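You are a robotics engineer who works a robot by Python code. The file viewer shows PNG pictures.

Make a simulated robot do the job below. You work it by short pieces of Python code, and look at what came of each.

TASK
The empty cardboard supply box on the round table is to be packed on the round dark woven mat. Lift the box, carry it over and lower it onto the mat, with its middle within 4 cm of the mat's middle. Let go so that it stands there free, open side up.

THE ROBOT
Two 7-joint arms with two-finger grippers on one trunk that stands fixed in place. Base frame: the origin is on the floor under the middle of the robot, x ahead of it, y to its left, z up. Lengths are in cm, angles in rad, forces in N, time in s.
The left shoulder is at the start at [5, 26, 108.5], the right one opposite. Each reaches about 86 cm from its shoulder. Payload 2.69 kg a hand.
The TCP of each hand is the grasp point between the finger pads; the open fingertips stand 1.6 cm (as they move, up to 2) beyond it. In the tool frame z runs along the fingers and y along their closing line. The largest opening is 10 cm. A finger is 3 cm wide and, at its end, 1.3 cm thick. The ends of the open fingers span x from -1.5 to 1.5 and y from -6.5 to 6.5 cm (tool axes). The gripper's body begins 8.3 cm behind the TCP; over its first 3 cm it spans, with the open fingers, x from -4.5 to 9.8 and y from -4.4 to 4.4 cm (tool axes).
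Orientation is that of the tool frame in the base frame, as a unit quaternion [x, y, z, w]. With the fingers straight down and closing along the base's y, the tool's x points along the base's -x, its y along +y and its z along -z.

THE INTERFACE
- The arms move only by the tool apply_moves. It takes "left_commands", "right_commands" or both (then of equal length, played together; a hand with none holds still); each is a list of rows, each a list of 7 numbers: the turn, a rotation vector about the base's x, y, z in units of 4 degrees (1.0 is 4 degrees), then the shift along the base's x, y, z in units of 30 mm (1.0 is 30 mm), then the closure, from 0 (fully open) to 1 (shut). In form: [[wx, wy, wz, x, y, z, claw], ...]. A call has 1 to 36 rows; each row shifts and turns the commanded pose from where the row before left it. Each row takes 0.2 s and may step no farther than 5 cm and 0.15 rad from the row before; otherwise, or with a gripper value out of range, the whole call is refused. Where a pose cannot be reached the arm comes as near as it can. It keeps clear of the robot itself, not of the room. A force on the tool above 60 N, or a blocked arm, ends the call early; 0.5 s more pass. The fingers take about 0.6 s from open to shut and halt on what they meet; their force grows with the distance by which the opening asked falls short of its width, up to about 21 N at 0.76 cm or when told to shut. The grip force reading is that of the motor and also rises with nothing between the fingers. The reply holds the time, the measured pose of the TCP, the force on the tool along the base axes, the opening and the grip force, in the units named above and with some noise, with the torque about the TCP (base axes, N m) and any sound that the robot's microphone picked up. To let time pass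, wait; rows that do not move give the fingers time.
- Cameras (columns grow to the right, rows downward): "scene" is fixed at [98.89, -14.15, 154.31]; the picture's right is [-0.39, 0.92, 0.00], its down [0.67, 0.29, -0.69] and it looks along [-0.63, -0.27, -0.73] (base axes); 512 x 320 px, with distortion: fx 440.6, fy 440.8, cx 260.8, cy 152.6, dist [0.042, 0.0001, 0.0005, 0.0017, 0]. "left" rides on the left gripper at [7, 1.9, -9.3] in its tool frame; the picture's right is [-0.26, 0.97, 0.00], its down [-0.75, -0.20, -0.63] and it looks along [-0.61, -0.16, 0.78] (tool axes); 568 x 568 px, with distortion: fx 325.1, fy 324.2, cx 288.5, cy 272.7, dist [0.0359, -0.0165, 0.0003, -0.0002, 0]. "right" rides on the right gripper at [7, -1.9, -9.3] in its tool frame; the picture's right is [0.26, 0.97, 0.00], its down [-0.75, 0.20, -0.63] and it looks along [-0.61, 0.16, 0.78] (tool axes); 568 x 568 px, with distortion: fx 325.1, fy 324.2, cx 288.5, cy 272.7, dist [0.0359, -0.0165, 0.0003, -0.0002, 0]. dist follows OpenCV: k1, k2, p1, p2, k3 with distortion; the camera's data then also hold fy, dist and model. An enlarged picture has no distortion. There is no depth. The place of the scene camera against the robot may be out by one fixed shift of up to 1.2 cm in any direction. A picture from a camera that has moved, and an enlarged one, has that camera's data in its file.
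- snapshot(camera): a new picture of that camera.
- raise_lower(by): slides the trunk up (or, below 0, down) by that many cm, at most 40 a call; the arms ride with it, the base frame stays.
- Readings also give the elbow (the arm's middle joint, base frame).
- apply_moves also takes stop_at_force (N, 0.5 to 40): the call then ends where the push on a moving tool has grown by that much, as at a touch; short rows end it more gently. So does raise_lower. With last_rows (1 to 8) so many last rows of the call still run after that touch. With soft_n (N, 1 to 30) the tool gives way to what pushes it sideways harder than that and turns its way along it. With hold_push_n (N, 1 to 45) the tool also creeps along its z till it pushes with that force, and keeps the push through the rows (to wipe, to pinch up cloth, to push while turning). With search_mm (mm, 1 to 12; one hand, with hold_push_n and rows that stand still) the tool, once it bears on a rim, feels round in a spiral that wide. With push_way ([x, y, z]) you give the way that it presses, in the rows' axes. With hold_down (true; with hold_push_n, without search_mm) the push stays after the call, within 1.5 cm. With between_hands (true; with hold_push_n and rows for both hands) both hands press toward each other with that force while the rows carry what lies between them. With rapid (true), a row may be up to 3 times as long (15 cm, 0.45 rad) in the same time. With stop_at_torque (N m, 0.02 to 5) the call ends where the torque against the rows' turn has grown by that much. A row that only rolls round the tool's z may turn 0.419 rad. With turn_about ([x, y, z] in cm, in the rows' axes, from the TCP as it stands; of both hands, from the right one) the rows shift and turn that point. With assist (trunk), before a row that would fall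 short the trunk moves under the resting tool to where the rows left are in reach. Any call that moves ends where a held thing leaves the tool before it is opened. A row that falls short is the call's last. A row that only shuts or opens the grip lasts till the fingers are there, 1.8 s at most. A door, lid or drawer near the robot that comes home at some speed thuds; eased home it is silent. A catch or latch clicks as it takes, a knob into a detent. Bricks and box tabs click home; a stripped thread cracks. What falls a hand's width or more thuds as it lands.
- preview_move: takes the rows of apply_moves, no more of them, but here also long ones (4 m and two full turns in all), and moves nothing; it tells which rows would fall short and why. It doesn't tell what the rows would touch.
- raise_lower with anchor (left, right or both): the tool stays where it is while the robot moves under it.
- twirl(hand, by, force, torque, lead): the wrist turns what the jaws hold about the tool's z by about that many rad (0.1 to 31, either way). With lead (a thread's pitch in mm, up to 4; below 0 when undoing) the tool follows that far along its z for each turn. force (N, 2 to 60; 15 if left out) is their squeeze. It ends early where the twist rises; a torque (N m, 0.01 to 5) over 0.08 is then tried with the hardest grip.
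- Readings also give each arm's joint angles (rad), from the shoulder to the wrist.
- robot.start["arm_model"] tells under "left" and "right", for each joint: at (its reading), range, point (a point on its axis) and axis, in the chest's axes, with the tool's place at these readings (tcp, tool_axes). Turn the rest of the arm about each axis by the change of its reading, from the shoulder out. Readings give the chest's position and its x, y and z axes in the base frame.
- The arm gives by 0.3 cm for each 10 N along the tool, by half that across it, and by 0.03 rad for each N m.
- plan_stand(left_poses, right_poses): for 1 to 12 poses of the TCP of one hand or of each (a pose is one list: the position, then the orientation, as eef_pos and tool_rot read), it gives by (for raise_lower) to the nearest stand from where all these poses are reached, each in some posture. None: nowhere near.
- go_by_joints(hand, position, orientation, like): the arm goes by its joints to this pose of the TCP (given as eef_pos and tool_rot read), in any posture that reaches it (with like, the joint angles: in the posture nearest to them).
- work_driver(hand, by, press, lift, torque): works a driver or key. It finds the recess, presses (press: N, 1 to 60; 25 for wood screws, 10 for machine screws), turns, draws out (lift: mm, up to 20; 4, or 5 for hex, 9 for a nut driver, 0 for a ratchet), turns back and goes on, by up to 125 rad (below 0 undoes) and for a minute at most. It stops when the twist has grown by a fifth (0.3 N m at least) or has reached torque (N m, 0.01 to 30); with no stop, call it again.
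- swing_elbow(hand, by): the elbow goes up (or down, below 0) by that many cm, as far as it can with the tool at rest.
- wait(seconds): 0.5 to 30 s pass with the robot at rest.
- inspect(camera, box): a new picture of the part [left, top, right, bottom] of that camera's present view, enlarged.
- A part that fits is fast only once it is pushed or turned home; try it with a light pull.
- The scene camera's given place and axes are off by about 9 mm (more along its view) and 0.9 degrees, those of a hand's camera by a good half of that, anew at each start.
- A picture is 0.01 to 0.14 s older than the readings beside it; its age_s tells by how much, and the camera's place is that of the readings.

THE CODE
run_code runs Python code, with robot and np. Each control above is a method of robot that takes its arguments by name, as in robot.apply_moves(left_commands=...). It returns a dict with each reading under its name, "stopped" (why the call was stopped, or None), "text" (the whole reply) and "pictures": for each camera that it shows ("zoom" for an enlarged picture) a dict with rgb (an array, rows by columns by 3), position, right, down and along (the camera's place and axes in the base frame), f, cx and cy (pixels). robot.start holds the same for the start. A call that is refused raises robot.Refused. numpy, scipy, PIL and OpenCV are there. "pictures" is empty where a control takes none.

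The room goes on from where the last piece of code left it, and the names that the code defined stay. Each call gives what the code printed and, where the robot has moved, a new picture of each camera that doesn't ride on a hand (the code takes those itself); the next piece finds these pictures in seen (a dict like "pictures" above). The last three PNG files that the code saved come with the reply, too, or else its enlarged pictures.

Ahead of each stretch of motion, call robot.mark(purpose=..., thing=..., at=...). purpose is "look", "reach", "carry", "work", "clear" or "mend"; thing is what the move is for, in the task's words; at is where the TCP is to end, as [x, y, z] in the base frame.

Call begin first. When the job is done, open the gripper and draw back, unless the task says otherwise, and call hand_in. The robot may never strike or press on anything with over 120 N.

Request:
begin()

```text
The code runs in /workdir/runs/start0.
time_s: 0.0
left_eef_pos: [50.49, -9.18, 102.55]
left_tool_rot: [-0.001, 1.0, 0.001, 0.0]
left_ft_force: [0.4, -0.8, 0.1]
left_ft_torque: [0.02, 0.02, -0.02]
left_width: 9.98
left_grasp_force: 0.0
left_joint angles: [1.848, -0.157, -1.517, 0.97, -1.347, 1.731, -1.986]
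left_elbow: [36.58, 18.63, 117.54]
right_eef_pos: [28.51, -42.81, 102.67]
right_tool_rot: [0.001, 1.0, 0.0, 0.001]
right_ft_force: [-0.1, 0.3, 0.4]
right_ft_torque: [0.05, 0.01, 0.03]
right_width: 10.01
right_grasp_force: 0.0
right_joint angles: [0.489, 2.149, -0.265, 2.225, 2.143, -1.482, 0.41]
right_elbow: [-1.53, -54.03, 124.83]
trunk travel left (down, up): [-14.3, 17.9]
chest position: [0.03, 0.08, 108.46]
chest axes: [[1.0, 0.0, 0.0], [0.0, 1.0, 0.0], [0.0, 0.0, 1.0]]
at 0 s; pictures: scene
```

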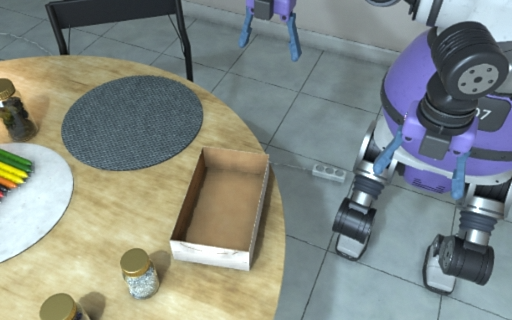

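```python
from PIL import Image
print(robot.start.keys())
p=robot.start['pictures']['scene']
print({k:v for k,v in p.items() if k!='rgb'})
print(robot.start['arm_model'])
r=robot.inspect(camera='scene',box=[150,130,300,290]); z1=r['pictures']['zoom']; Image.fromarray(z1['rgb']).save('z1.png')
print({k:v for k,v in z1.items() if k!='rgb'}, z1['rgb'].shape)
L0=robot.snapshot(camera='left')['pictures']['left']; Image.fromarray(L0['rgb']).save('l0.png')
R0=robot.snapshot(camera='right')['pictures']['right']; Image.fromarray(R0['rgb']).save('r0.png')
print({k:v for k,v in L0.items() if k!='rgb'})
print({k:v for k,v in R0.items() if k!='rgb'})
```

```text
dict_keys(['stopped', 'text', 'time_s', 'left_eef_pos', 'left_tool_rot', 'left_ft_force', 'left_ft_torque', 'left_width', 'left_grasp_force', 'left_joint angles', 'left_elbow', 'right_eef_pos', 'right_tool_rot', 'right_ft_force', 'right_ft_torque', 'right_width', 'right_grasp_force', 'right_joint angles', 'right_elbow', 'trunk travel left (down, up)', 'chest position', 'chest axes', 'pictures', 'arm_model'])
{'position': array([ 98.89, -14.15, 154.31]), 'right': array([-0.3946,  0.9189,  0.    ]), 'down': array([ 0.6671,  0.2864, -0.6877]), 'along': array([-0.6319, -0.2714, -0.726 ]), 'f': 440.6, 'cx': 260.8, 'cy': 152.6, 'fy': 440.8, 'dist': array([0.042 , 0.0001, 0.0005, 0.0017, 0.    ]), 'model': 'radial', 'age_s': 0.021}
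{'left': {'at': [1.84865, -0.1576, -1.51739, 0.9711, -1.34739, 1.73102, -1.98618], 'range': [[-1.15192, 2.96706], [-0.40143, 2.56563], [-2.56563, 2.56563], [0.03491, 2.51327], [-2.86234, 2.86234], [-2.00713, 2.00713], [-3.00197, 3.00197]], 'point': [[5.0, 19.14, 0.0], [5.0, 26.0, 0.0], [14.4, 24.45, 2.68], [36.01, 18.85, 8.96], [41.86, 10.46, 11.03], [50.55, -9.18, 14.51], [50.55, -9.18, 9.01]], 'axis': [[0.0, -1.0, 0.0], [-0.2743, 0.0, 0.9616], [-0.9497, 0.1569, -0.2709], [0.2659, -0.0527, -0.9626], [-0.3995, 0.9027, -0.1598], [0.9144, 0.4047, 0.0002], [-0.0003, 0.0001, 1.0]], 'slides': [False, False, False, False, False, False, False], 'tcp': [50.55, -9.18, -5.99], 'tool_axes': [[-1.0, -0.0012, -0.0003], [-0.0012, 1.0, -0.0001], [0.0003, -0.0001, -1.0]]}, 'right': {'at': [0.48799, 2.14798, -0.26581, 2.22547, 2.14326, -1.48196, 0.40945], 'range': [[-1.15192, 2.96706], [-0.40143, 2.56563], [-2.56563, 2.56563], [0.03491, 2.51327], [-2.86234, 2.86234], [-2.00713, 2.00713], [-3.00197, 3.00197]], 'point': [[5.0, -19.14, 0.0], [5.0, -26.0, 0.0], [2.47, -34.3, 4.77], [-1.53, -53.94, 16.42], [8.58, -51.38, 16.59], [28.46, -42.75, 14.66], [28.46, -42.75, 9.16]], 'axis': [[0.0, -1.0, 0.0], [-0.8833, 0.0, -0.4689], [-0.2559, -0.838, 0.482], [-0.1472, 0.5265, 0.8373], [0.9137, 0.3966, -0.0888], [0.3982, -0.9173, -0.0001], [-0.0001, 0.0001, -1.0]], 'slides': [False, False, False, False, False, False, False], 'tcp': [28.46, -42.75, -5.84], 'tool_axes': [[-1.0, 0.0, 0.0001], [0.0, 1.0, 0.0001], [-0.0001, 0.0001, -1.0]]}}
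{'position': array([ 98.89, -14.15, 154.31]), 'right': array([-0.3946,  0.9189,  0.    ]), 'down': array([ 0.6671,  0.2864, -0.6877]), 'along': array([-0.6319, -0.2714, -0.726 ]), 'f': 884.7, 'cx': 327.7, 'cy': 45.3, 'age_s': 0.021} (320, 512, 3)
{'position': array([ 43.57,  -7.18, 111.8 ]), 'right': array([ 2.588e-01,  9.659e-01, -7.000e-04]), 'down': array([ 0.7496, -0.2004,  0.6307]), 'along': array([ 0.6091, -0.1637, -0.776 ]), 'f': 325.1, 'cx': 288.5, 'cy': 272.7, 'fy': 324.2, 'dist': array([ 0.0359, -0.0165,  0.0003, -0.0002,  0.    ]), 'model': 'radial', 'age_s': 0.026}
{'position': array([ 21.54, -44.62, 111.92]), 'right': array([-2.584e-01,  9.661e-01,  3.000e-04]), 'down': array([0.7506, 0.2006, 0.6297]), 'along': array([ 0.6082,  0.1629, -0.7768]), 'f': 325.1, 'cx': 288.5, 'cy': 272.7, 'fy': 324.2, 'dist': array([ 0.0359, -0.0165,  0.0003, -0.0002,  0.    ]), 'model': 'radial', 'age_s': 0.043}
at 0 s; pictures: z1.png, l0.png, r0.png
```

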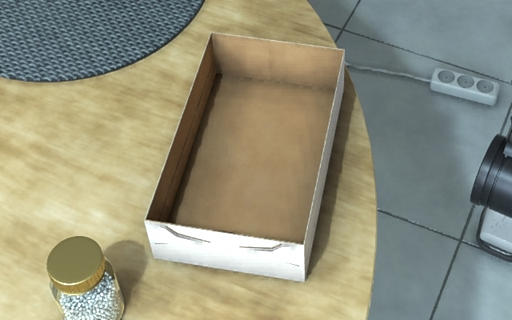

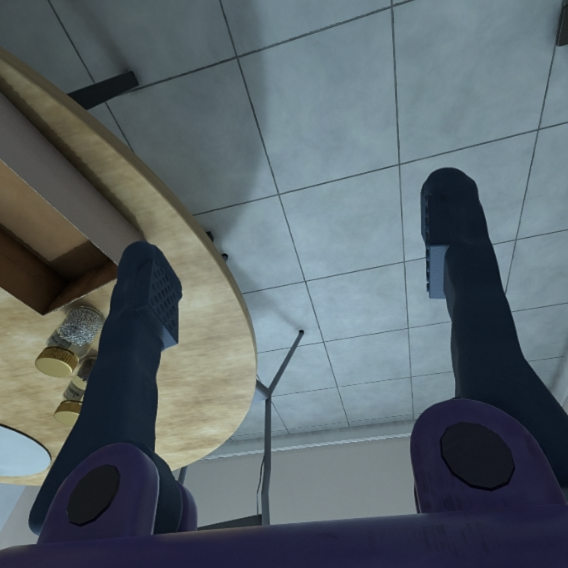

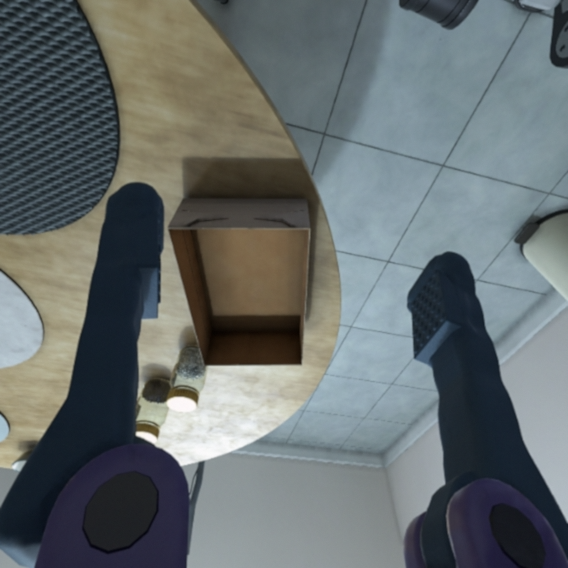

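```python
import cv2
def ray(p,u,v):
    K=np.array([[p['f'],0,p['cx']],[0,p.get('fy',p['f']),p['cy']],[0,0,1.]])
    d=p.get('dist',None)
    xy=cv2.undistortPoints(np.array([[[u,v]]],float),K,None if d is None else np.array(d))[0,0]
    r=xy[0]*np.array(p['right'])+xy[1]*np.array(p['down'])+np.array(p['along'])
    return np.array(p['position'],float), r/np.linalg.norm(r)
def onz(p,u,v,z):
    o,r=ray(p,u,v); return o+r*(z-o[2])/r[2]
def tri(obs):
    A=np.zeros((3,3));b=np.zeros(3);rs=[]
    for p,u,v in obs:
        o,r=ray(p,u,v);M=np.eye(3)-np.outer(r,r);A+=M;b+=M@o;rs.append((o,M))
    X=np.linalg.solve(A,b)
    return X,[round(float(np.linalg.norm(M@(X-o))),2) for o,M in rs]
def proj(p,X):
    X=np.atleast_2d(np.array(X,float))-p['position']
    c=np.stack([X@p['right'],X@p['down'],X@p['along']],1)
    K=np.array([[p['f'],0,p['cx']],[0,p.get('fy',p['f']),p['cy']],[0,0,1.]])
    d=p.get('dist',None)
    return cv2.projectPoints(c,np.zeros(3),np.zeros(3),K,None if d is None else np.array(d))[0][:,0]
def save(p,name,s=1):
    im=Image.fromarray(p['rgb'])
    if s!=1: im=im.resize((im.width*s,im.height*s),Image.BICUBIC)
    im.save(name)
ZS=robot.inspect(camera='scene',box=[150,138,290,278])['pictures']['zoom']; save(ZS,'zs.png',2)
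ZR=robot.inspect(camera='right',box=[145,185,335,375])['pictures']['zoom']; save(ZR,'zr.png',2)
ZM=robot.inspect(camera='scene',box=[45,65,225,180])['pictures']['zoom']; save(ZM,'zm.png',2)
print(ZS['rgb'].shape,ZR['rgb'].shape,ZM['rgb'].shape)
```

```text
(320, 512, 3) (568, 568, 3) (320, 512, 3)
at 0 s; pictures: zs.png, zr.png, zm.png
```

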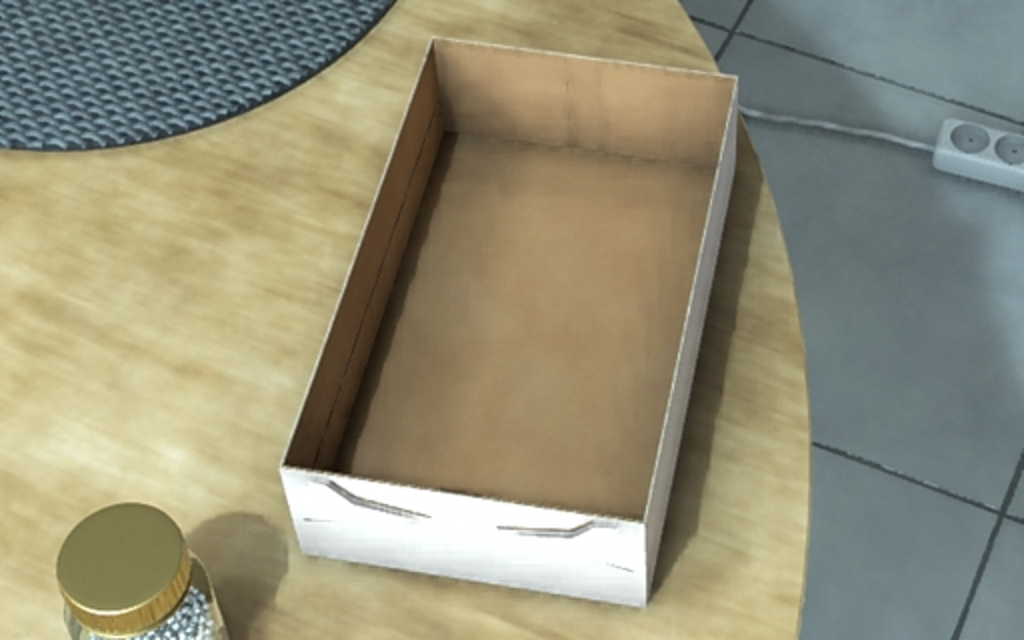

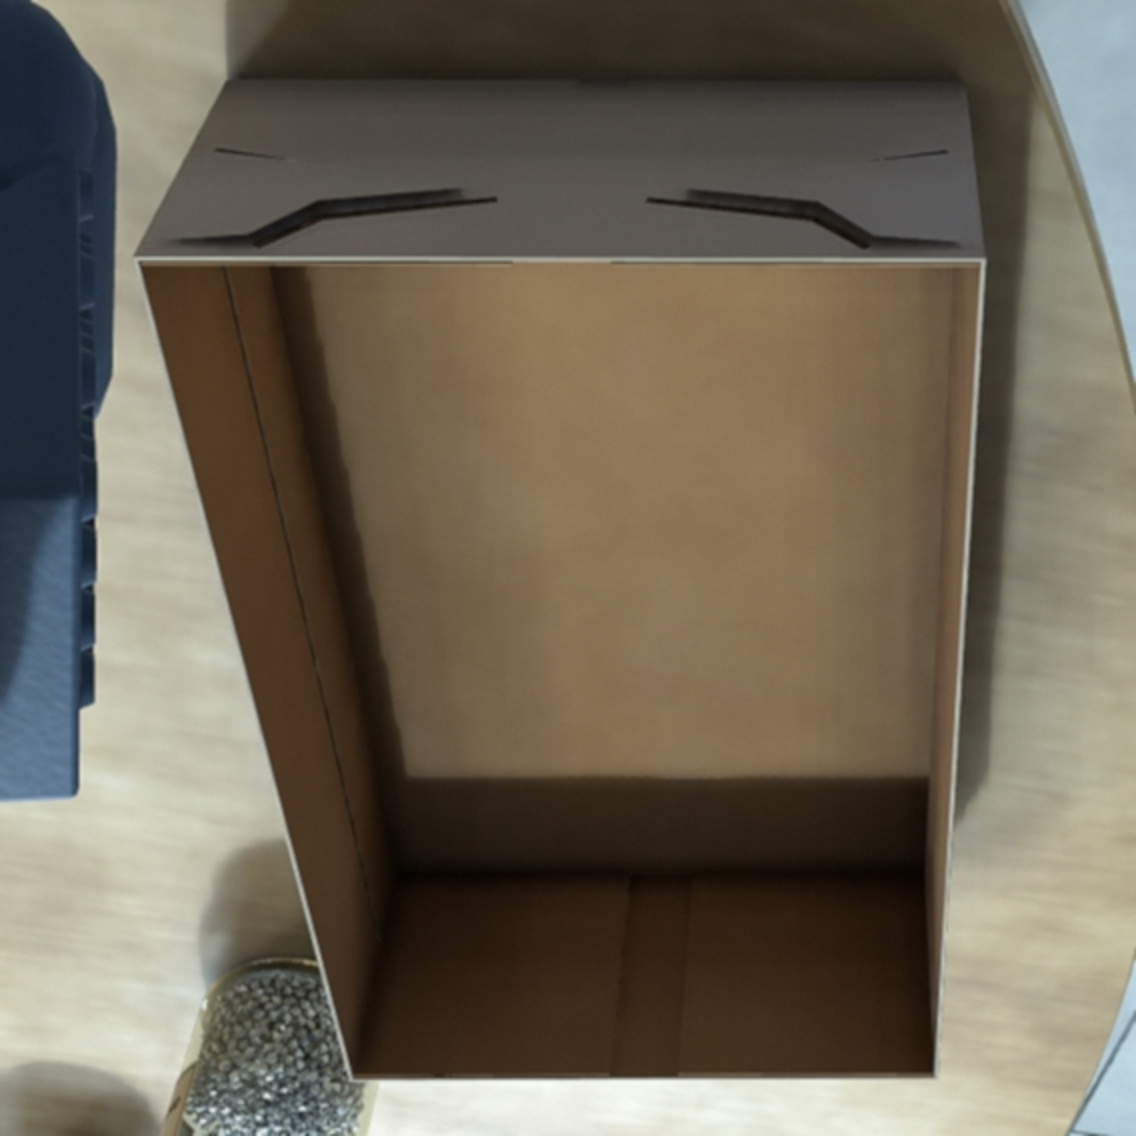

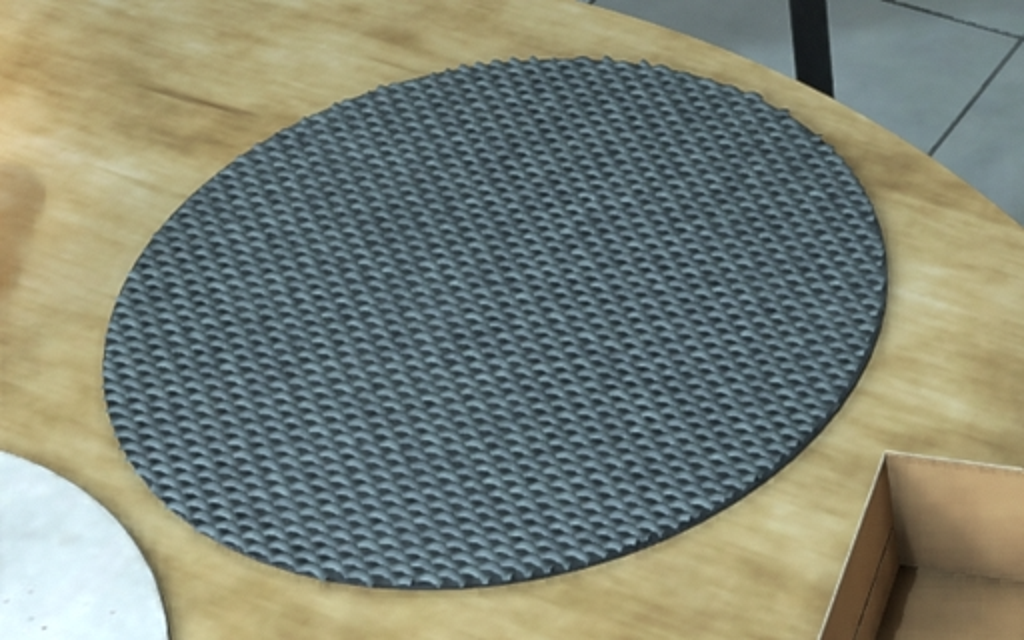

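```python
def h(u,v): return ((u+.5)/2-.5,(v+.5)/2-.5)
cs={'A':((433,39),(136,258)),'B':((738,76),(986,259)),'C':((644,521),(937,1077)),'D':((281,467),(353,1079))}
P={}
for k,(a,b) in cs.items():
    X,e=tri([(ZS,*h(*a)),(ZR,*h(*b))]);P[k]=X;print(k,X.round(2),e)
for a,b in ['AB','BC','CD','DA']: 
    d=P[b]-P[a];print(a,b,np.linalg.norm(d).round(2),np.degrees(np.arctan2(d[1],d[0])).round(1))
def below(p,uv,X):
    o,r=ray(p,*uv); t=((X[:2]-o[:2])@r[:2])/(r[:2]@r[:2]); Y=o+t*r; return Y.round(2)
print(below(ZS,h(301,553),P['D']),below(ZS,h(645,607),P['C']),below(ZR,h(229,80),P['A']),below(ZR,h(966,84),P['B']))
print(below(ZR,h(397,875),P['D']),below(ZR,h(924,872),P['C']),below(ZS,h(446,133),P['A']))
print(proj(L0,[P[k] for k in 'ABCD']))
def circ(pts):
    pts=np.array(pts);A=np.c_[2*pts[:,:2],np.ones(len(pts))];s=np.linalg.lstsq(A,(pts[:,:2]**2).sum(1),rcond=None)[0]
    R=np.sqrt(s[2]+s[0]**2+s[1]**2);return s[:2].round(2),R.round(2),(np.linalg.norm(pts[:,:2]-s[:2],axis=1)-R).std().round(2)
mp=[(104,370),(120,295),(170,215),(250,150),(340,103),(450,70),(570,58),(680,72),(780,110),(850,170),(885,260),(870,340),(820,425),(740,490),(640,543),(540,573),(430,585),(320,578),(220,543),(140,475)]
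for z in [72,73,74,75,76]: print(z,circ([onz(ZM,*h(*q),z) for q in mp]), circ([onz(R0,*q,z) for q in [(80,2),(97,40),(112,85),(119,130),(115,175),(100,200),(75,222),(40,233),(2,234)]]))
ZL=robot.inspect(camera='left',box=[0,140,200,340])['pictures']['zoom']; save(ZL,'zl.png',2)
save(robot.start['pictures']['scene'],'s0.png',3)
```

```text
A [ 41.18 -52.37  84.06] [0.58, 0.58]
B [ 37.41 -38.33  84.  ] [0.2, 0.2]
C [ 60.66 -32.51  83.19] [0.43, 0.43]
D [ 64.45 -46.7   83.41] [0.7, 0.7]
A B 14.54 105.0
B C 23.98 14.1
C D 14.68 -75.1
D A 23.96 -166.3
[ 64.94 -47.2   77.52] [ 60.9  -32.98  76.35] [ 41.31 -52.01  76.89] [ 37.36 -38.19  77.57]
[ 64.47 -46.16  76.51] [ 60.58 -32.24  76.54] [ 41.45 -52.78  77.66]
[[-222.53053794  155.18629757]
 [-156.95215191   49.83512254]
 [ 109.75100968  271.33528684]
 [  25.83412324  318.03460375]]
72 (array([ 28.9 , -82.65]), np.float64(19.22), np.float64(0.15)) (array([ 36.79, -80.47]), np.float64(19.9), np.float64(0.06))
73 (array([ 29.75, -81.82]), np.float64(18.99), np.float64(0.15)) (array([ 36.41, -79.57]), np.float64(19.4), np.float64(0.06))
74 (array([ 30.61, -80.98]), np.float64(18.75), np.float64(0.15)) (array([ 36.02, -78.67]), np.float64(18.9), np.float64(0.06))
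75 (array([ 31.46, -80.15]), np.float64(18.52), np.float64(0.15)) (array([ 35.64, -77.77]), np.float64(18.41), np.float64(0.06))
76 (array([ 32.31, -79.32]), np.float64(18.29), np.float64(0.14)) (array([ 35.26, -76.87]), np.float64(17.91), np.float64(0.06))
at 0 s; pictures: zl.png, s0.png
```

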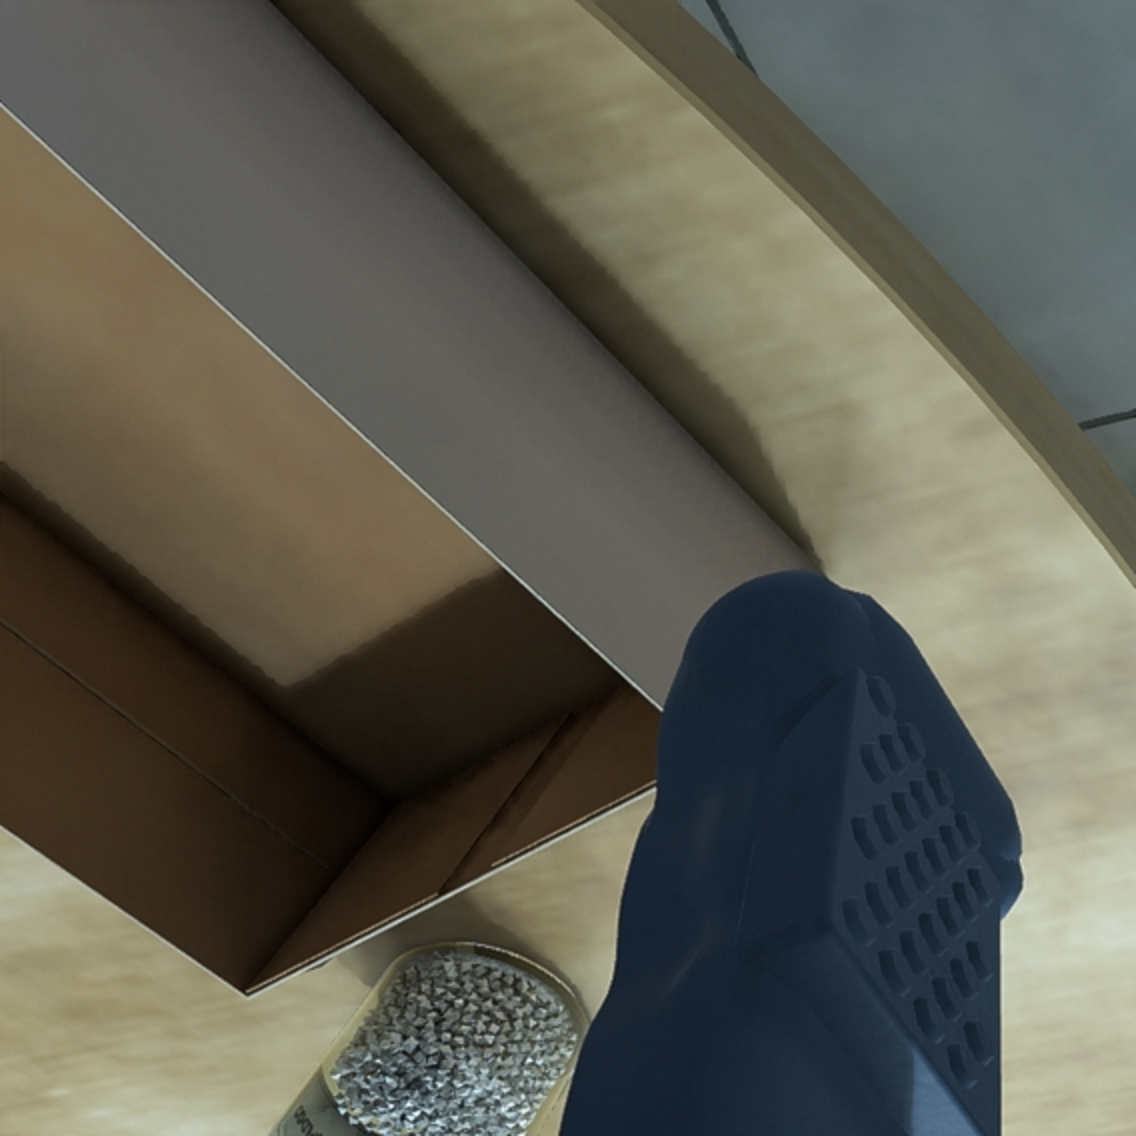

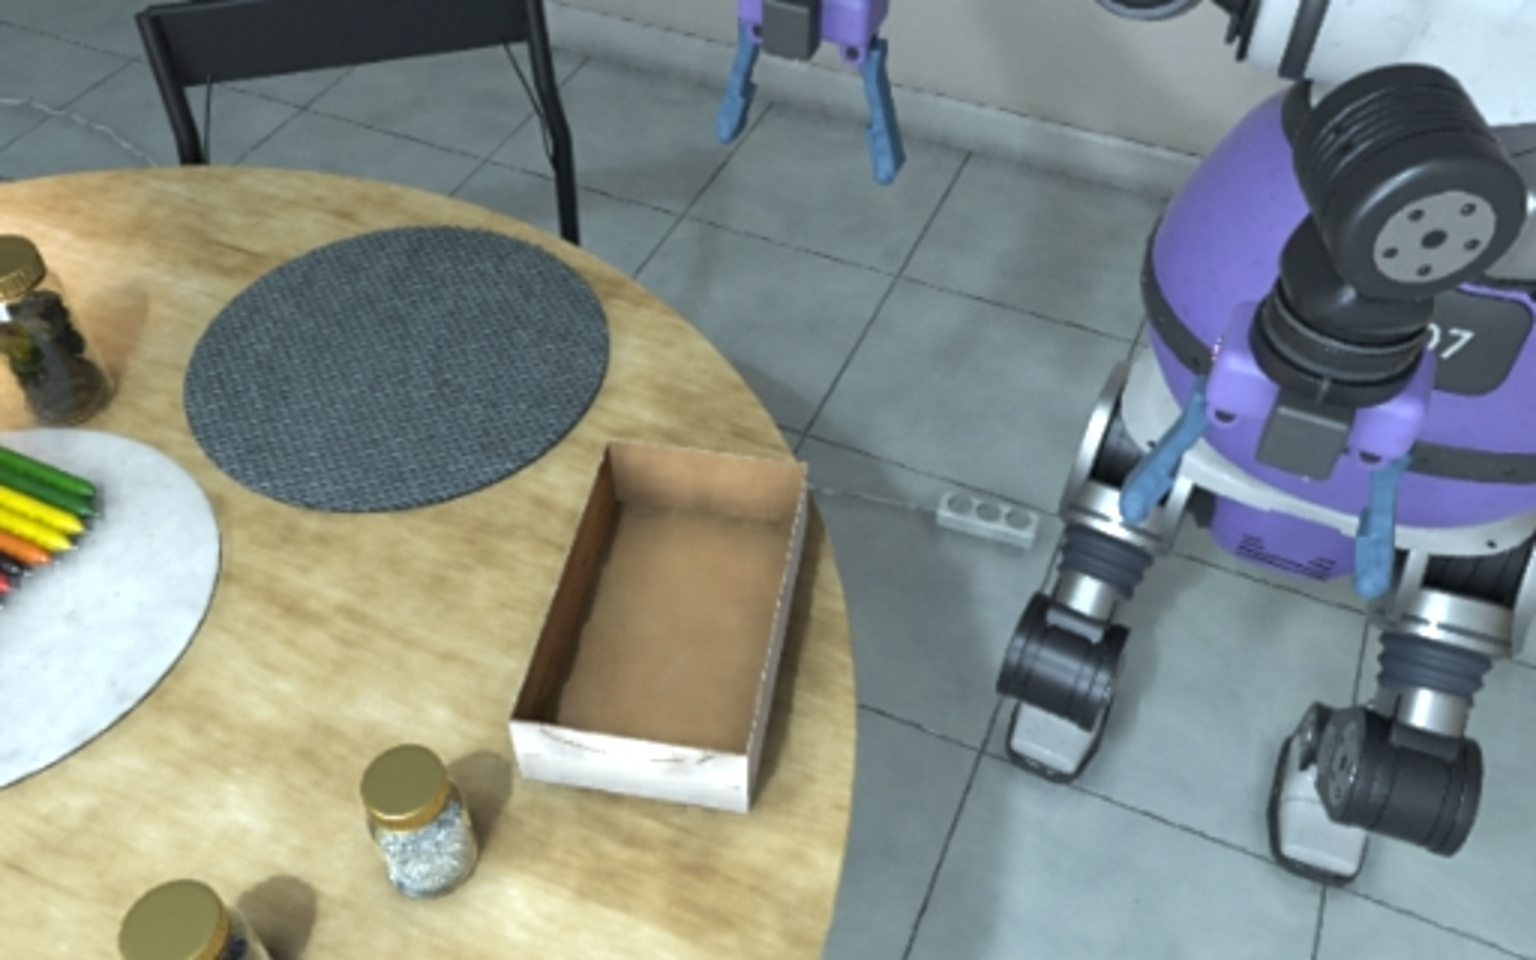

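```python
from scipy.optimize import least_squares
from scipy.spatial.transform import Rotation as Rot
S0=robot.start['pictures']['scene']
def adj(p,e):
    q={k:v for k,v in p.items()}
    M=np.stack([p['right'],p['down'],p['along']],1)
    M2=M@Rot.from_rotvec(e[3:]).as_matrix()
    q['position']=np.array(p['position'])+M@e[:3]
    q['right'],q['down'],q['along']=M2.T
    return q
def boxpts(b):
    cx,cy,yaw,L,W,H,z=b
    u=np.array([np.cos(yaw),np.sin(yaw),0]);v=np.array([-np.sin(yaw),np.cos(yaw),0]);c=np.array([cx,cy,z])
    o={}
    for k,(a,bb) in {'A':(-1,-1),'B':(-1,1),'C':(1,1),'D':(1,-1)}.items():
        o[k.lower()]=c+a*L/2*u+bb*W/2*v;o[k]=o[k.lower()]+[0,0,H]
    return o
ptobs=[('s',ZS,k,h(*a)) for k,(a,b) in cs.items()]+[('r',ZR,k,h(*b)) for k,(a,b) in cs.items()]
ptobs+=[('s',ZS,'d',h(301,553)),('s',ZS,'c',h(645,607)),('r',ZR,'a',h(229,80)),('r',ZR,'b',h(966,84)),('l',ZL,'D',h(247,996))]
lnobs=[('l',ZL,'BC',h(0,103)),('l',ZL,'BC',h(662,711)),('l',ZL,'CD',h(655,787)),('l',ZL,'AD',h(0,828)),('l',ZL,'bc',h(272,0)),('l',ZL,'bc',h(815,565))]
matobs=[('s',ZM,h(*q)) for q in mp]+[('r',R0,q) for q in [(80,2),(97,40),(112,85),(119,130),(115,175),(100,200),(75,222),(40,233),(2,234)]]
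def res(x):
    b=x[:7];m=x[7:10];E={'s':x[10:16],'r':x[16:22],'l':x[22:28]}
    B=boxpts(b);r=[]
    for c,p,k,uv in ptobs:
        r+=list((proj(adj(p,E[c]),B[k])[0]-uv)/p['f']/0.0012)
    for c,p,k,uv in lnobs:
        a,bb=B[k[0]],B[k[1]];o,d=ray(adj(p,E[c]),*uv);n=np.cross(a-o,bb-o);n/=np.linalg.norm(n);r.append(n@d/0.0012)
    for c,p,uv in matobs:
        X=onz(adj(p,E[c]),*uv,b[6]+0.4);r.append((np.linalg.norm(X[:2]-m[:2])-m[2])/0.3)
    r+=list(E['s'][:3]/0.8)+list(E['s'][3:]/0.01)
    for c in 'rl': r+=list(E[c][:3]/0.3)+list(E[c][3:]/0.006)
    return np.array(r)
x0=np.r_[51,-42.5,0.25,24,14.6,6.7,76.5,34,-78,18,np.zeros(18)]
s=least_squares(res,x0);x=s.x
sd=np.sqrt(np.diag(np.linalg.inv(s.jac.T@s.jac)))
np.set_printoptions(suppress=True,precision=3,linewidth=150)
print(x[:10],sd[:10],x[10:].reshape(3,6),s.cost,sep='\n');print(s.fun.round(1))
print(boxpts(x[:7]))
```

```text
[ 52.088 -41.977   0.246  24.375  14.983   6.821  75.418  35.182 -76.625  17.706]
[0.274 0.281 0.004 0.193 0.13  0.094 0.451 0.326 0.515 0.169]
[[ 0.1    0.955  0.285 -0.012  0.004 -0.009]
 [-0.009 -0.058 -0.006 -0.004  0.     0.01 ]
 [-0.022  0.09  -0.124  0.004 -0.001 -0.008]]
9.273150162770001
[-0.6 -0.5 -0.6  0.3  0.   0.7 -0.5  0.2  0.2 -0.6 -0.3  0.3  0.3  0.4 -0.5 -0.2  0.7 -0.3  0.4 -0.5  0.5  0.2 -0.  -0.1 -0.4  0.1 -0.5  0.7  0.3
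  0.3 -0.8  0.8 -0.3 -0.3  0.2 -0.1  0.   0.1  0.3 -0.2 -0.1 -0.1 -0.2 -0.7 -0.2 -0.5 -0.2 -0.1 -0.   0.5  0.3 -0.2  0.8  0.3  0.1 -0.   0.5 -0.1
  0.2  0.1  0.1  0.1  1.2  0.4 -1.2  0.4 -0.9 -0.  -0.2 -0.  -0.6  0.   1.7 -0.1  0.3 -0.4  0.7 -0.1 -1.4]
{'a': array([ 42.087, -52.206,  75.418]), 'A': array([ 42.087, -52.206,  82.239]), 'b': array([ 38.445, -37.672,  75.418]), 'B': array([ 38.445, -37.672,  82.239]), 'c': array([ 62.089, -31.748,  75.418]), 'C': array([ 62.089, -31.748,  82.239]), 'd': array([ 65.731, -46.281,  75.418]), 'D': array([ 65.731, -46.281,  82.239])}
at 0 s; pictures: none, as the robot has not moved
```

```python
B=boxpts(x[:7]); yaw=x[2]; mat=x[7:9].copy(); ER=x[16:22].copy(); ES=x[10:16].copy()
G=(B['B']+B['C'])/2; print(G)
def rows_from(poses,rots,claws,p0,R0_):
    out=[];pp=np.array(p0,float);Rp=R0_
    for p_,R_,c in zip(poses,rots,claws):
        w=np.degrees((R_*Rp.inv()).as_rotvec())/4
        out.append([*map(float,w),*map(float,(np.array(p_)-pp)/3),float(c)]);pp=np.array(p_);Rp=R_
    return out
def ease(n): 
    t=np.arange(1,n+1)/n; return t*t*(3-2*t)
def bez(pts,t):
    pts=[np.array(p_,float) for p_ in pts]
    while len(pts)>1: pts=[a+(b-a)*t for a,b in zip(pts,pts[1:])]
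    return pts[0]
Rdown=Rot.from_quat([0,1,0,0])
def Ry(a): return Rot.from_euler('z',a)*Rdown
p0=np.array(robot.start['right_eef_pos'])
pre=np.array([G[0],G[1],87.5])
ts=ease(12)
rows1=rows_from([bez([p0,[G[0]-2,G[1]-.7,99],pre],t) for t in ts],[Ry(yaw*t) for t in ts],[0.45*t for t in ts],p0,Rdown)
print(np.array(rows1).round(2))
d=mat-x[:2]
more=[[0,0,0,0,0,-8/3,.45],[0,0,0,0,0,7/3,1],[0,0,0,d[0]/3,d[1]/3,0,1],[0,0,0,0,0,-6.6/3,1],[0,0,0,0,0,14/3,.45]]
print(robot.preview_move(right_commands=rows1+more)['text'])
```

```text
[ 50.267 -34.71   82.239]
[[ 0.    0.    0.07  0.26  0.1  -0.05  0.01]
 [ 0.    0.    0.19  0.69  0.26 -0.15  0.03]
 [ 0.    0.    0.29  0.97  0.36 -0.25  0.07]
 [ 0.    0.    0.36  1.1   0.41 -0.36  0.12]
 [ 0.    0.    0.41  1.1   0.41 -0.48  0.17]
 [ 0.    0.    0.44  0.99  0.37 -0.59  0.22]
 [ 0.    0.    0.44  0.81  0.3  -0.67  0.28]
 [ 0.    0.    0.41  0.6   0.22 -0.7   0.33]
 [ 0.    0.    0.36  0.39  0.14 -0.68  0.38]
 [ 0.    0.    0.29  0.22  0.08 -0.58  0.42]
 [ 0.    0.    0.19  0.1   0.04 -0.4   0.44]
 [ 0.    0.    0.07  0.03  0.01 -0.15  0.45]]
every row is in reach
at 0 s; pictures: scene
```

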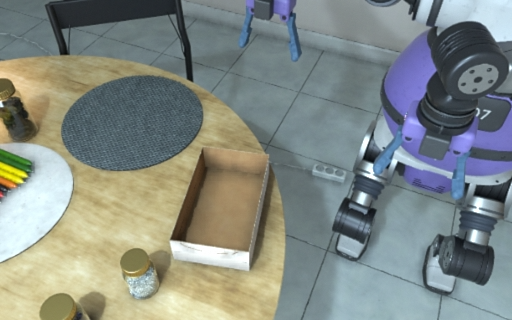

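```python
robot.mark(purpose='reach',thing='cardboard supply box',at=[float(G[0]),float(G[1]),79.5])
r=robot.apply_moves(right_commands=rows1);print(r['text'])
R1=robot.snapshot(camera='right')['pictures']['right']
def overlay(p,e,Bx,name,s=2,extra=[]):
    im=cv2.resize(p['rgb'],None,fx=s,fy=s,interpolation=cv2.INTER_CUBIC).copy();q=adj(p,e)
    for k,X in list(Bx.items())+[('',X) for X in extra]:
        uv=(proj(q,X)[0]+.5)*s-.5
        if abs(uv).max()<5000:
            cv2.circle(im,tuple(int(round(t)) for t in uv),4,(255,0,0),1);cv2.putText(im,k,(int(uv[0])+6,int(uv[1])-6),0,.6,(255,0,0),1)
    Image.fromarray(im).save(name)
overlay(R1,ER,B,'r1.png',extra=[B['B']+(B['C']-B['B'])*t for t in (.25,.5,.75)])
```

```text
time_s: 2.8
left_eef_pos: [50.5, -9.18, 102.55]
left_tool_rot: [-0.001, 1.0, 0.001, 0.0]
left_ft_force: [1.2, 0.4, -0.6]
left_ft_torque: [0.01, 0.0, 0.02]
left_width: 9.98
left_grasp_force: 0.1
left_joint angles: [1.848, -0.157, -1.518, 0.972, -1.347, 1.73, -1.986]
left_elbow: [35.76, 19.15, 117.44]
right_eef_pos: [50.16, -34.65, 87.52]
right_tool_rot: [-0.123, 0.992, 0.002, -0.001]
right_ft_force: [0.0, -0.1, 0.2]
right_ft_torque: [0.0, -0.01, 0.0]
right_width: 5.5
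right_grasp_force: 0.0
right_joint angles: [-0.866, 2.407, 0.504, 1.691, 2.089, -1.035, 0.284]
right_elbow: [25.13, -47.6, 123.51]
right joints allow a turn about the tool's z of: [2.793, -3.316]
trunk travel left (down, up): [-14.3, 17.9]
chest position: [0.04, 0.08, 108.5]
chest axes: [[1.0, 0.0, -0.0001], [0.0, 1.0, 0.0], [0.0001, 0.0, 1.0]]
at 3 s; pictures: scene, r1.png
```

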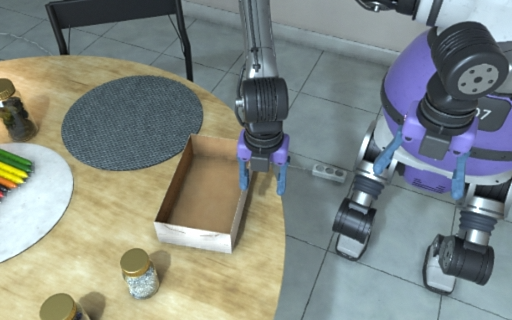

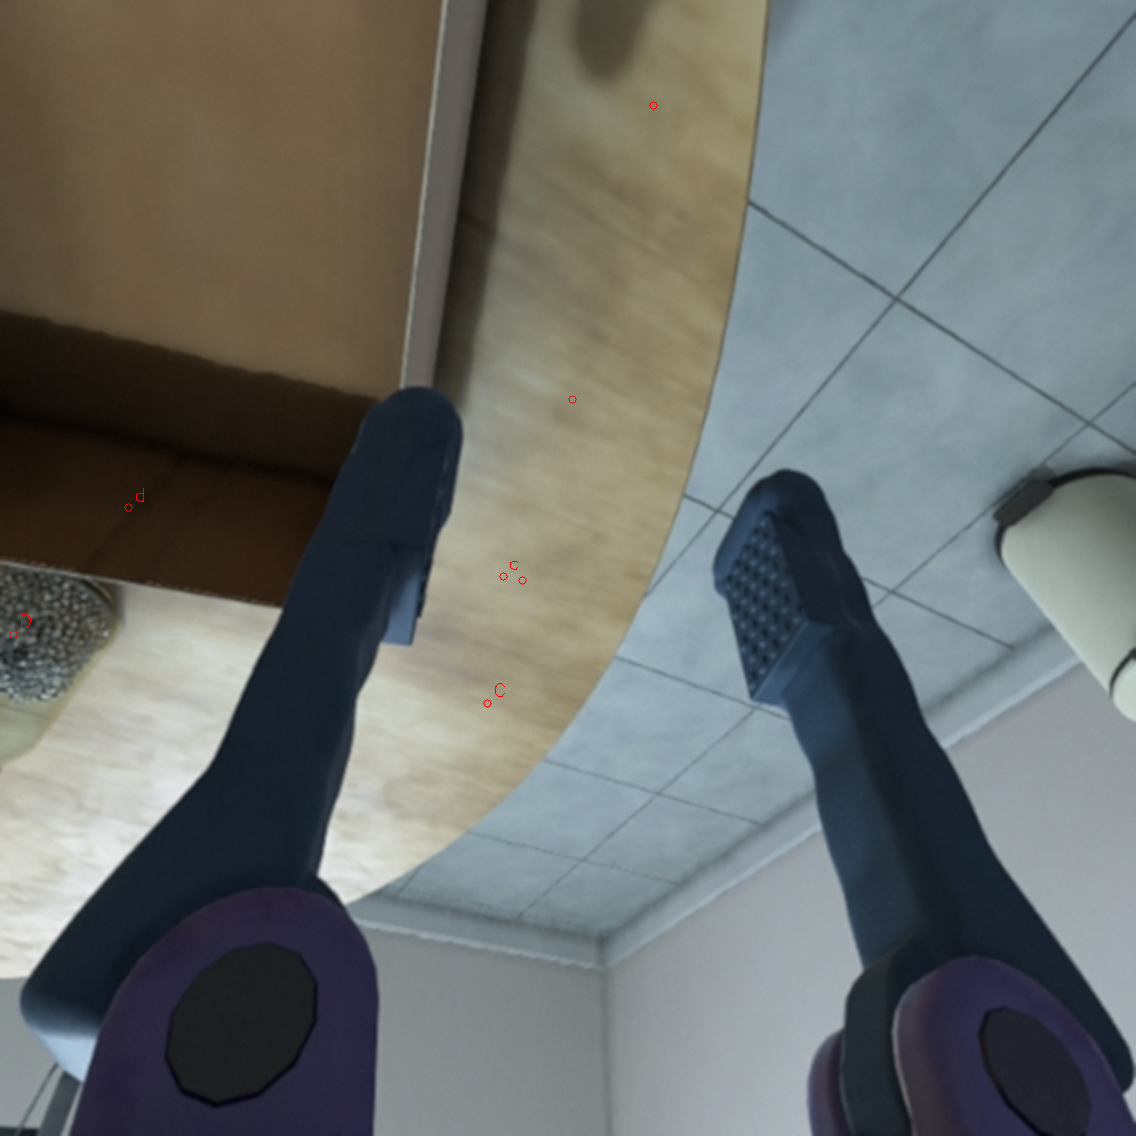

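```python
S1=robot.snapshot(camera='scene')['pictures']['scene']; save(S1,'s1.png',3)
ZS1=robot.inspect(camera='scene',box=[135,122,275,262])['pictures']['zoom']; save(ZS1,'zs1.png',2)
R1b=robot.snapshot(camera='right')['pictures']['right']; save(R1b,'r1b.png',2)
print(np.abs(cv2.blur(R1b['rgb'],(5,5)).astype(int)-cv2.blur(R1['rgb'],(5,5))).max())
```

```text
13
at 3 s; pictures: s1.png, zs1.png, r1b.png
```

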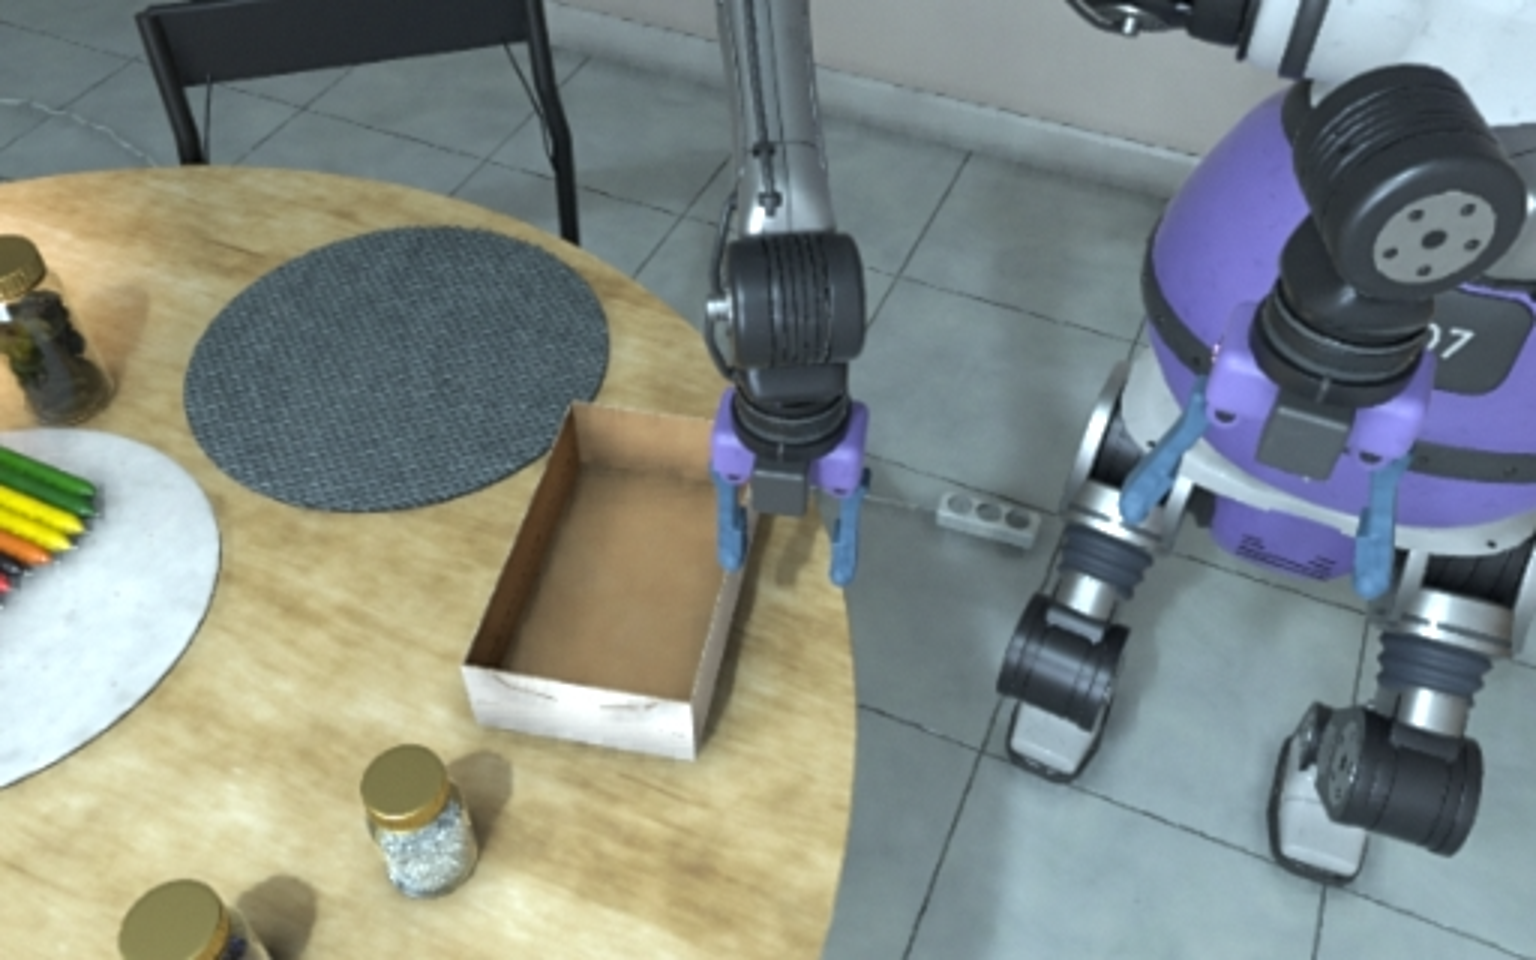

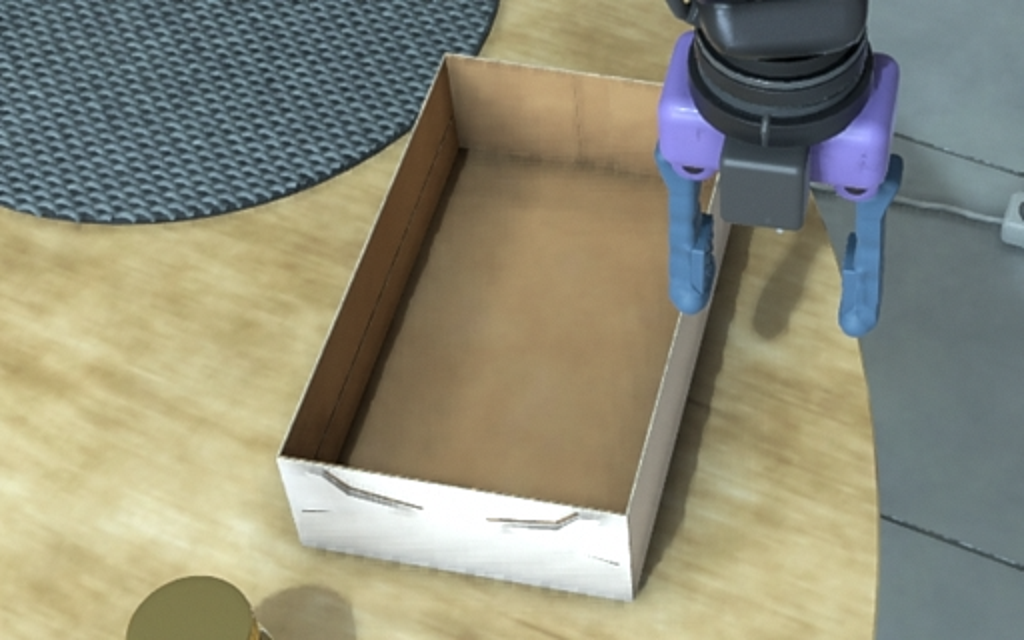

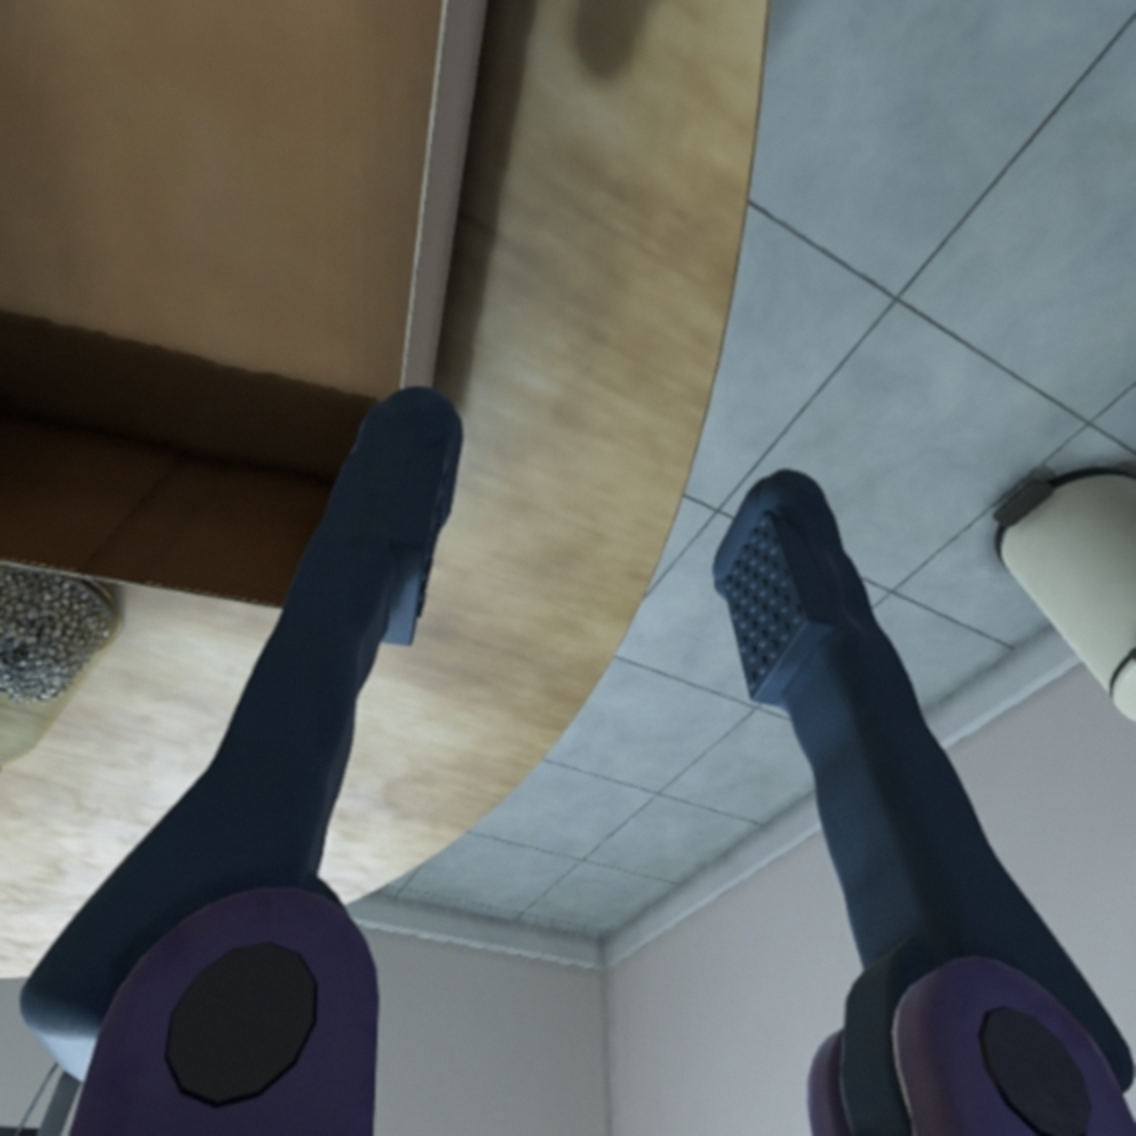

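```python
pt2=[('s',ZS1,'A',h(445,54)),('s',ZS1,'D',h(278,458)),('s',ZS1,'C',h(628,515)),('s',ZS1,'c',h(633,601)),('s',ZS1,'d',h(301,544))]
ln2=[('r',R1b,'BC',h(444,0)),('r',R1b,'BC',h(403,385)),('r',R1b,'bc',h(488,0)),('r',R1b,'bc',h(435,385)),('r',R1b,'CD',h(0,560)),('r',R1b,'CD',h(280,607))]
def res2(x):
    r=list(res(x[:28]));E={'s':x[10:16],'r':x[16:22],'l':x[22:28]}
    Bn=boxpts(np.r_[x[28:31],x[3:7]])
    for c,p,k,uv in pt2: r+=list((proj(adj(p,E[c]),Bn[k])[0]-uv)/p['f']/0.0012)
    for c,p,k,uv in ln2:
        a,bb=Bn[k[0]],Bn[k[1]];o,d=ray(adj(p,E[c]),*uv);n=np.cross(a-o,bb-o);n/=np.linalg.norm(n);r.append(n@d/0.003)
    return np.array(r)
s2=least_squares(res2,np.r_[x,49,-47,.27]);x2=s2.x
sd=np.sqrt(np.diag(np.linalg.inv(s2.jac.T@s2.jac)))
print(x2[:10],sd[:10],x2[10:28].reshape(3,6),x2[28:],sd[28:],s2.cost,s2.fun[-16:].round(1),sep='\n')
B2=boxpts(np.r_[x2[28:31],x2[3:7]]);G2=(B2['B']+B2['C'])/2;print(G2,np.degrees(x2[30]), x2[28:30]-x2[:2])
ER=x2[16:22].copy();ES=x2[10:16].copy()
overlay(R1b,ER,B2,'r1.png',extra=[B2['B']+(B2['C']-B2['B'])*t for t in (.4,.5,.6,.75)])
```

```text
[ 52.072 -42.016   0.247  24.386  14.999   6.831  75.385  35.236 -76.685  17.697]
[0.268 0.255 0.004 0.184 0.121 0.086 0.423 0.32  0.478 0.164]
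[[ 0.067  0.975  0.315 -0.011  0.003 -0.011]
 [-0.02  -0.084 -0.031 -0.003 -0.001  0.008]
 [-0.03   0.067 -0.146  0.005 -0.001 -0.009]]
[ 49.937 -46.612   0.232]
[0.27  0.276 0.005]
11.41121827951302
[-0.4  0.2 -0.3 -0.1 -0.3 -0.1  0.3 -0.3  0.9  0.4  0.7  0.2 -0.5 -1.1 -0.3  0.3]
[ 48.214 -39.313  82.216] 13.279535972637154 [-2.135 -4.596]
at 3 s; pictures: r1.png
```

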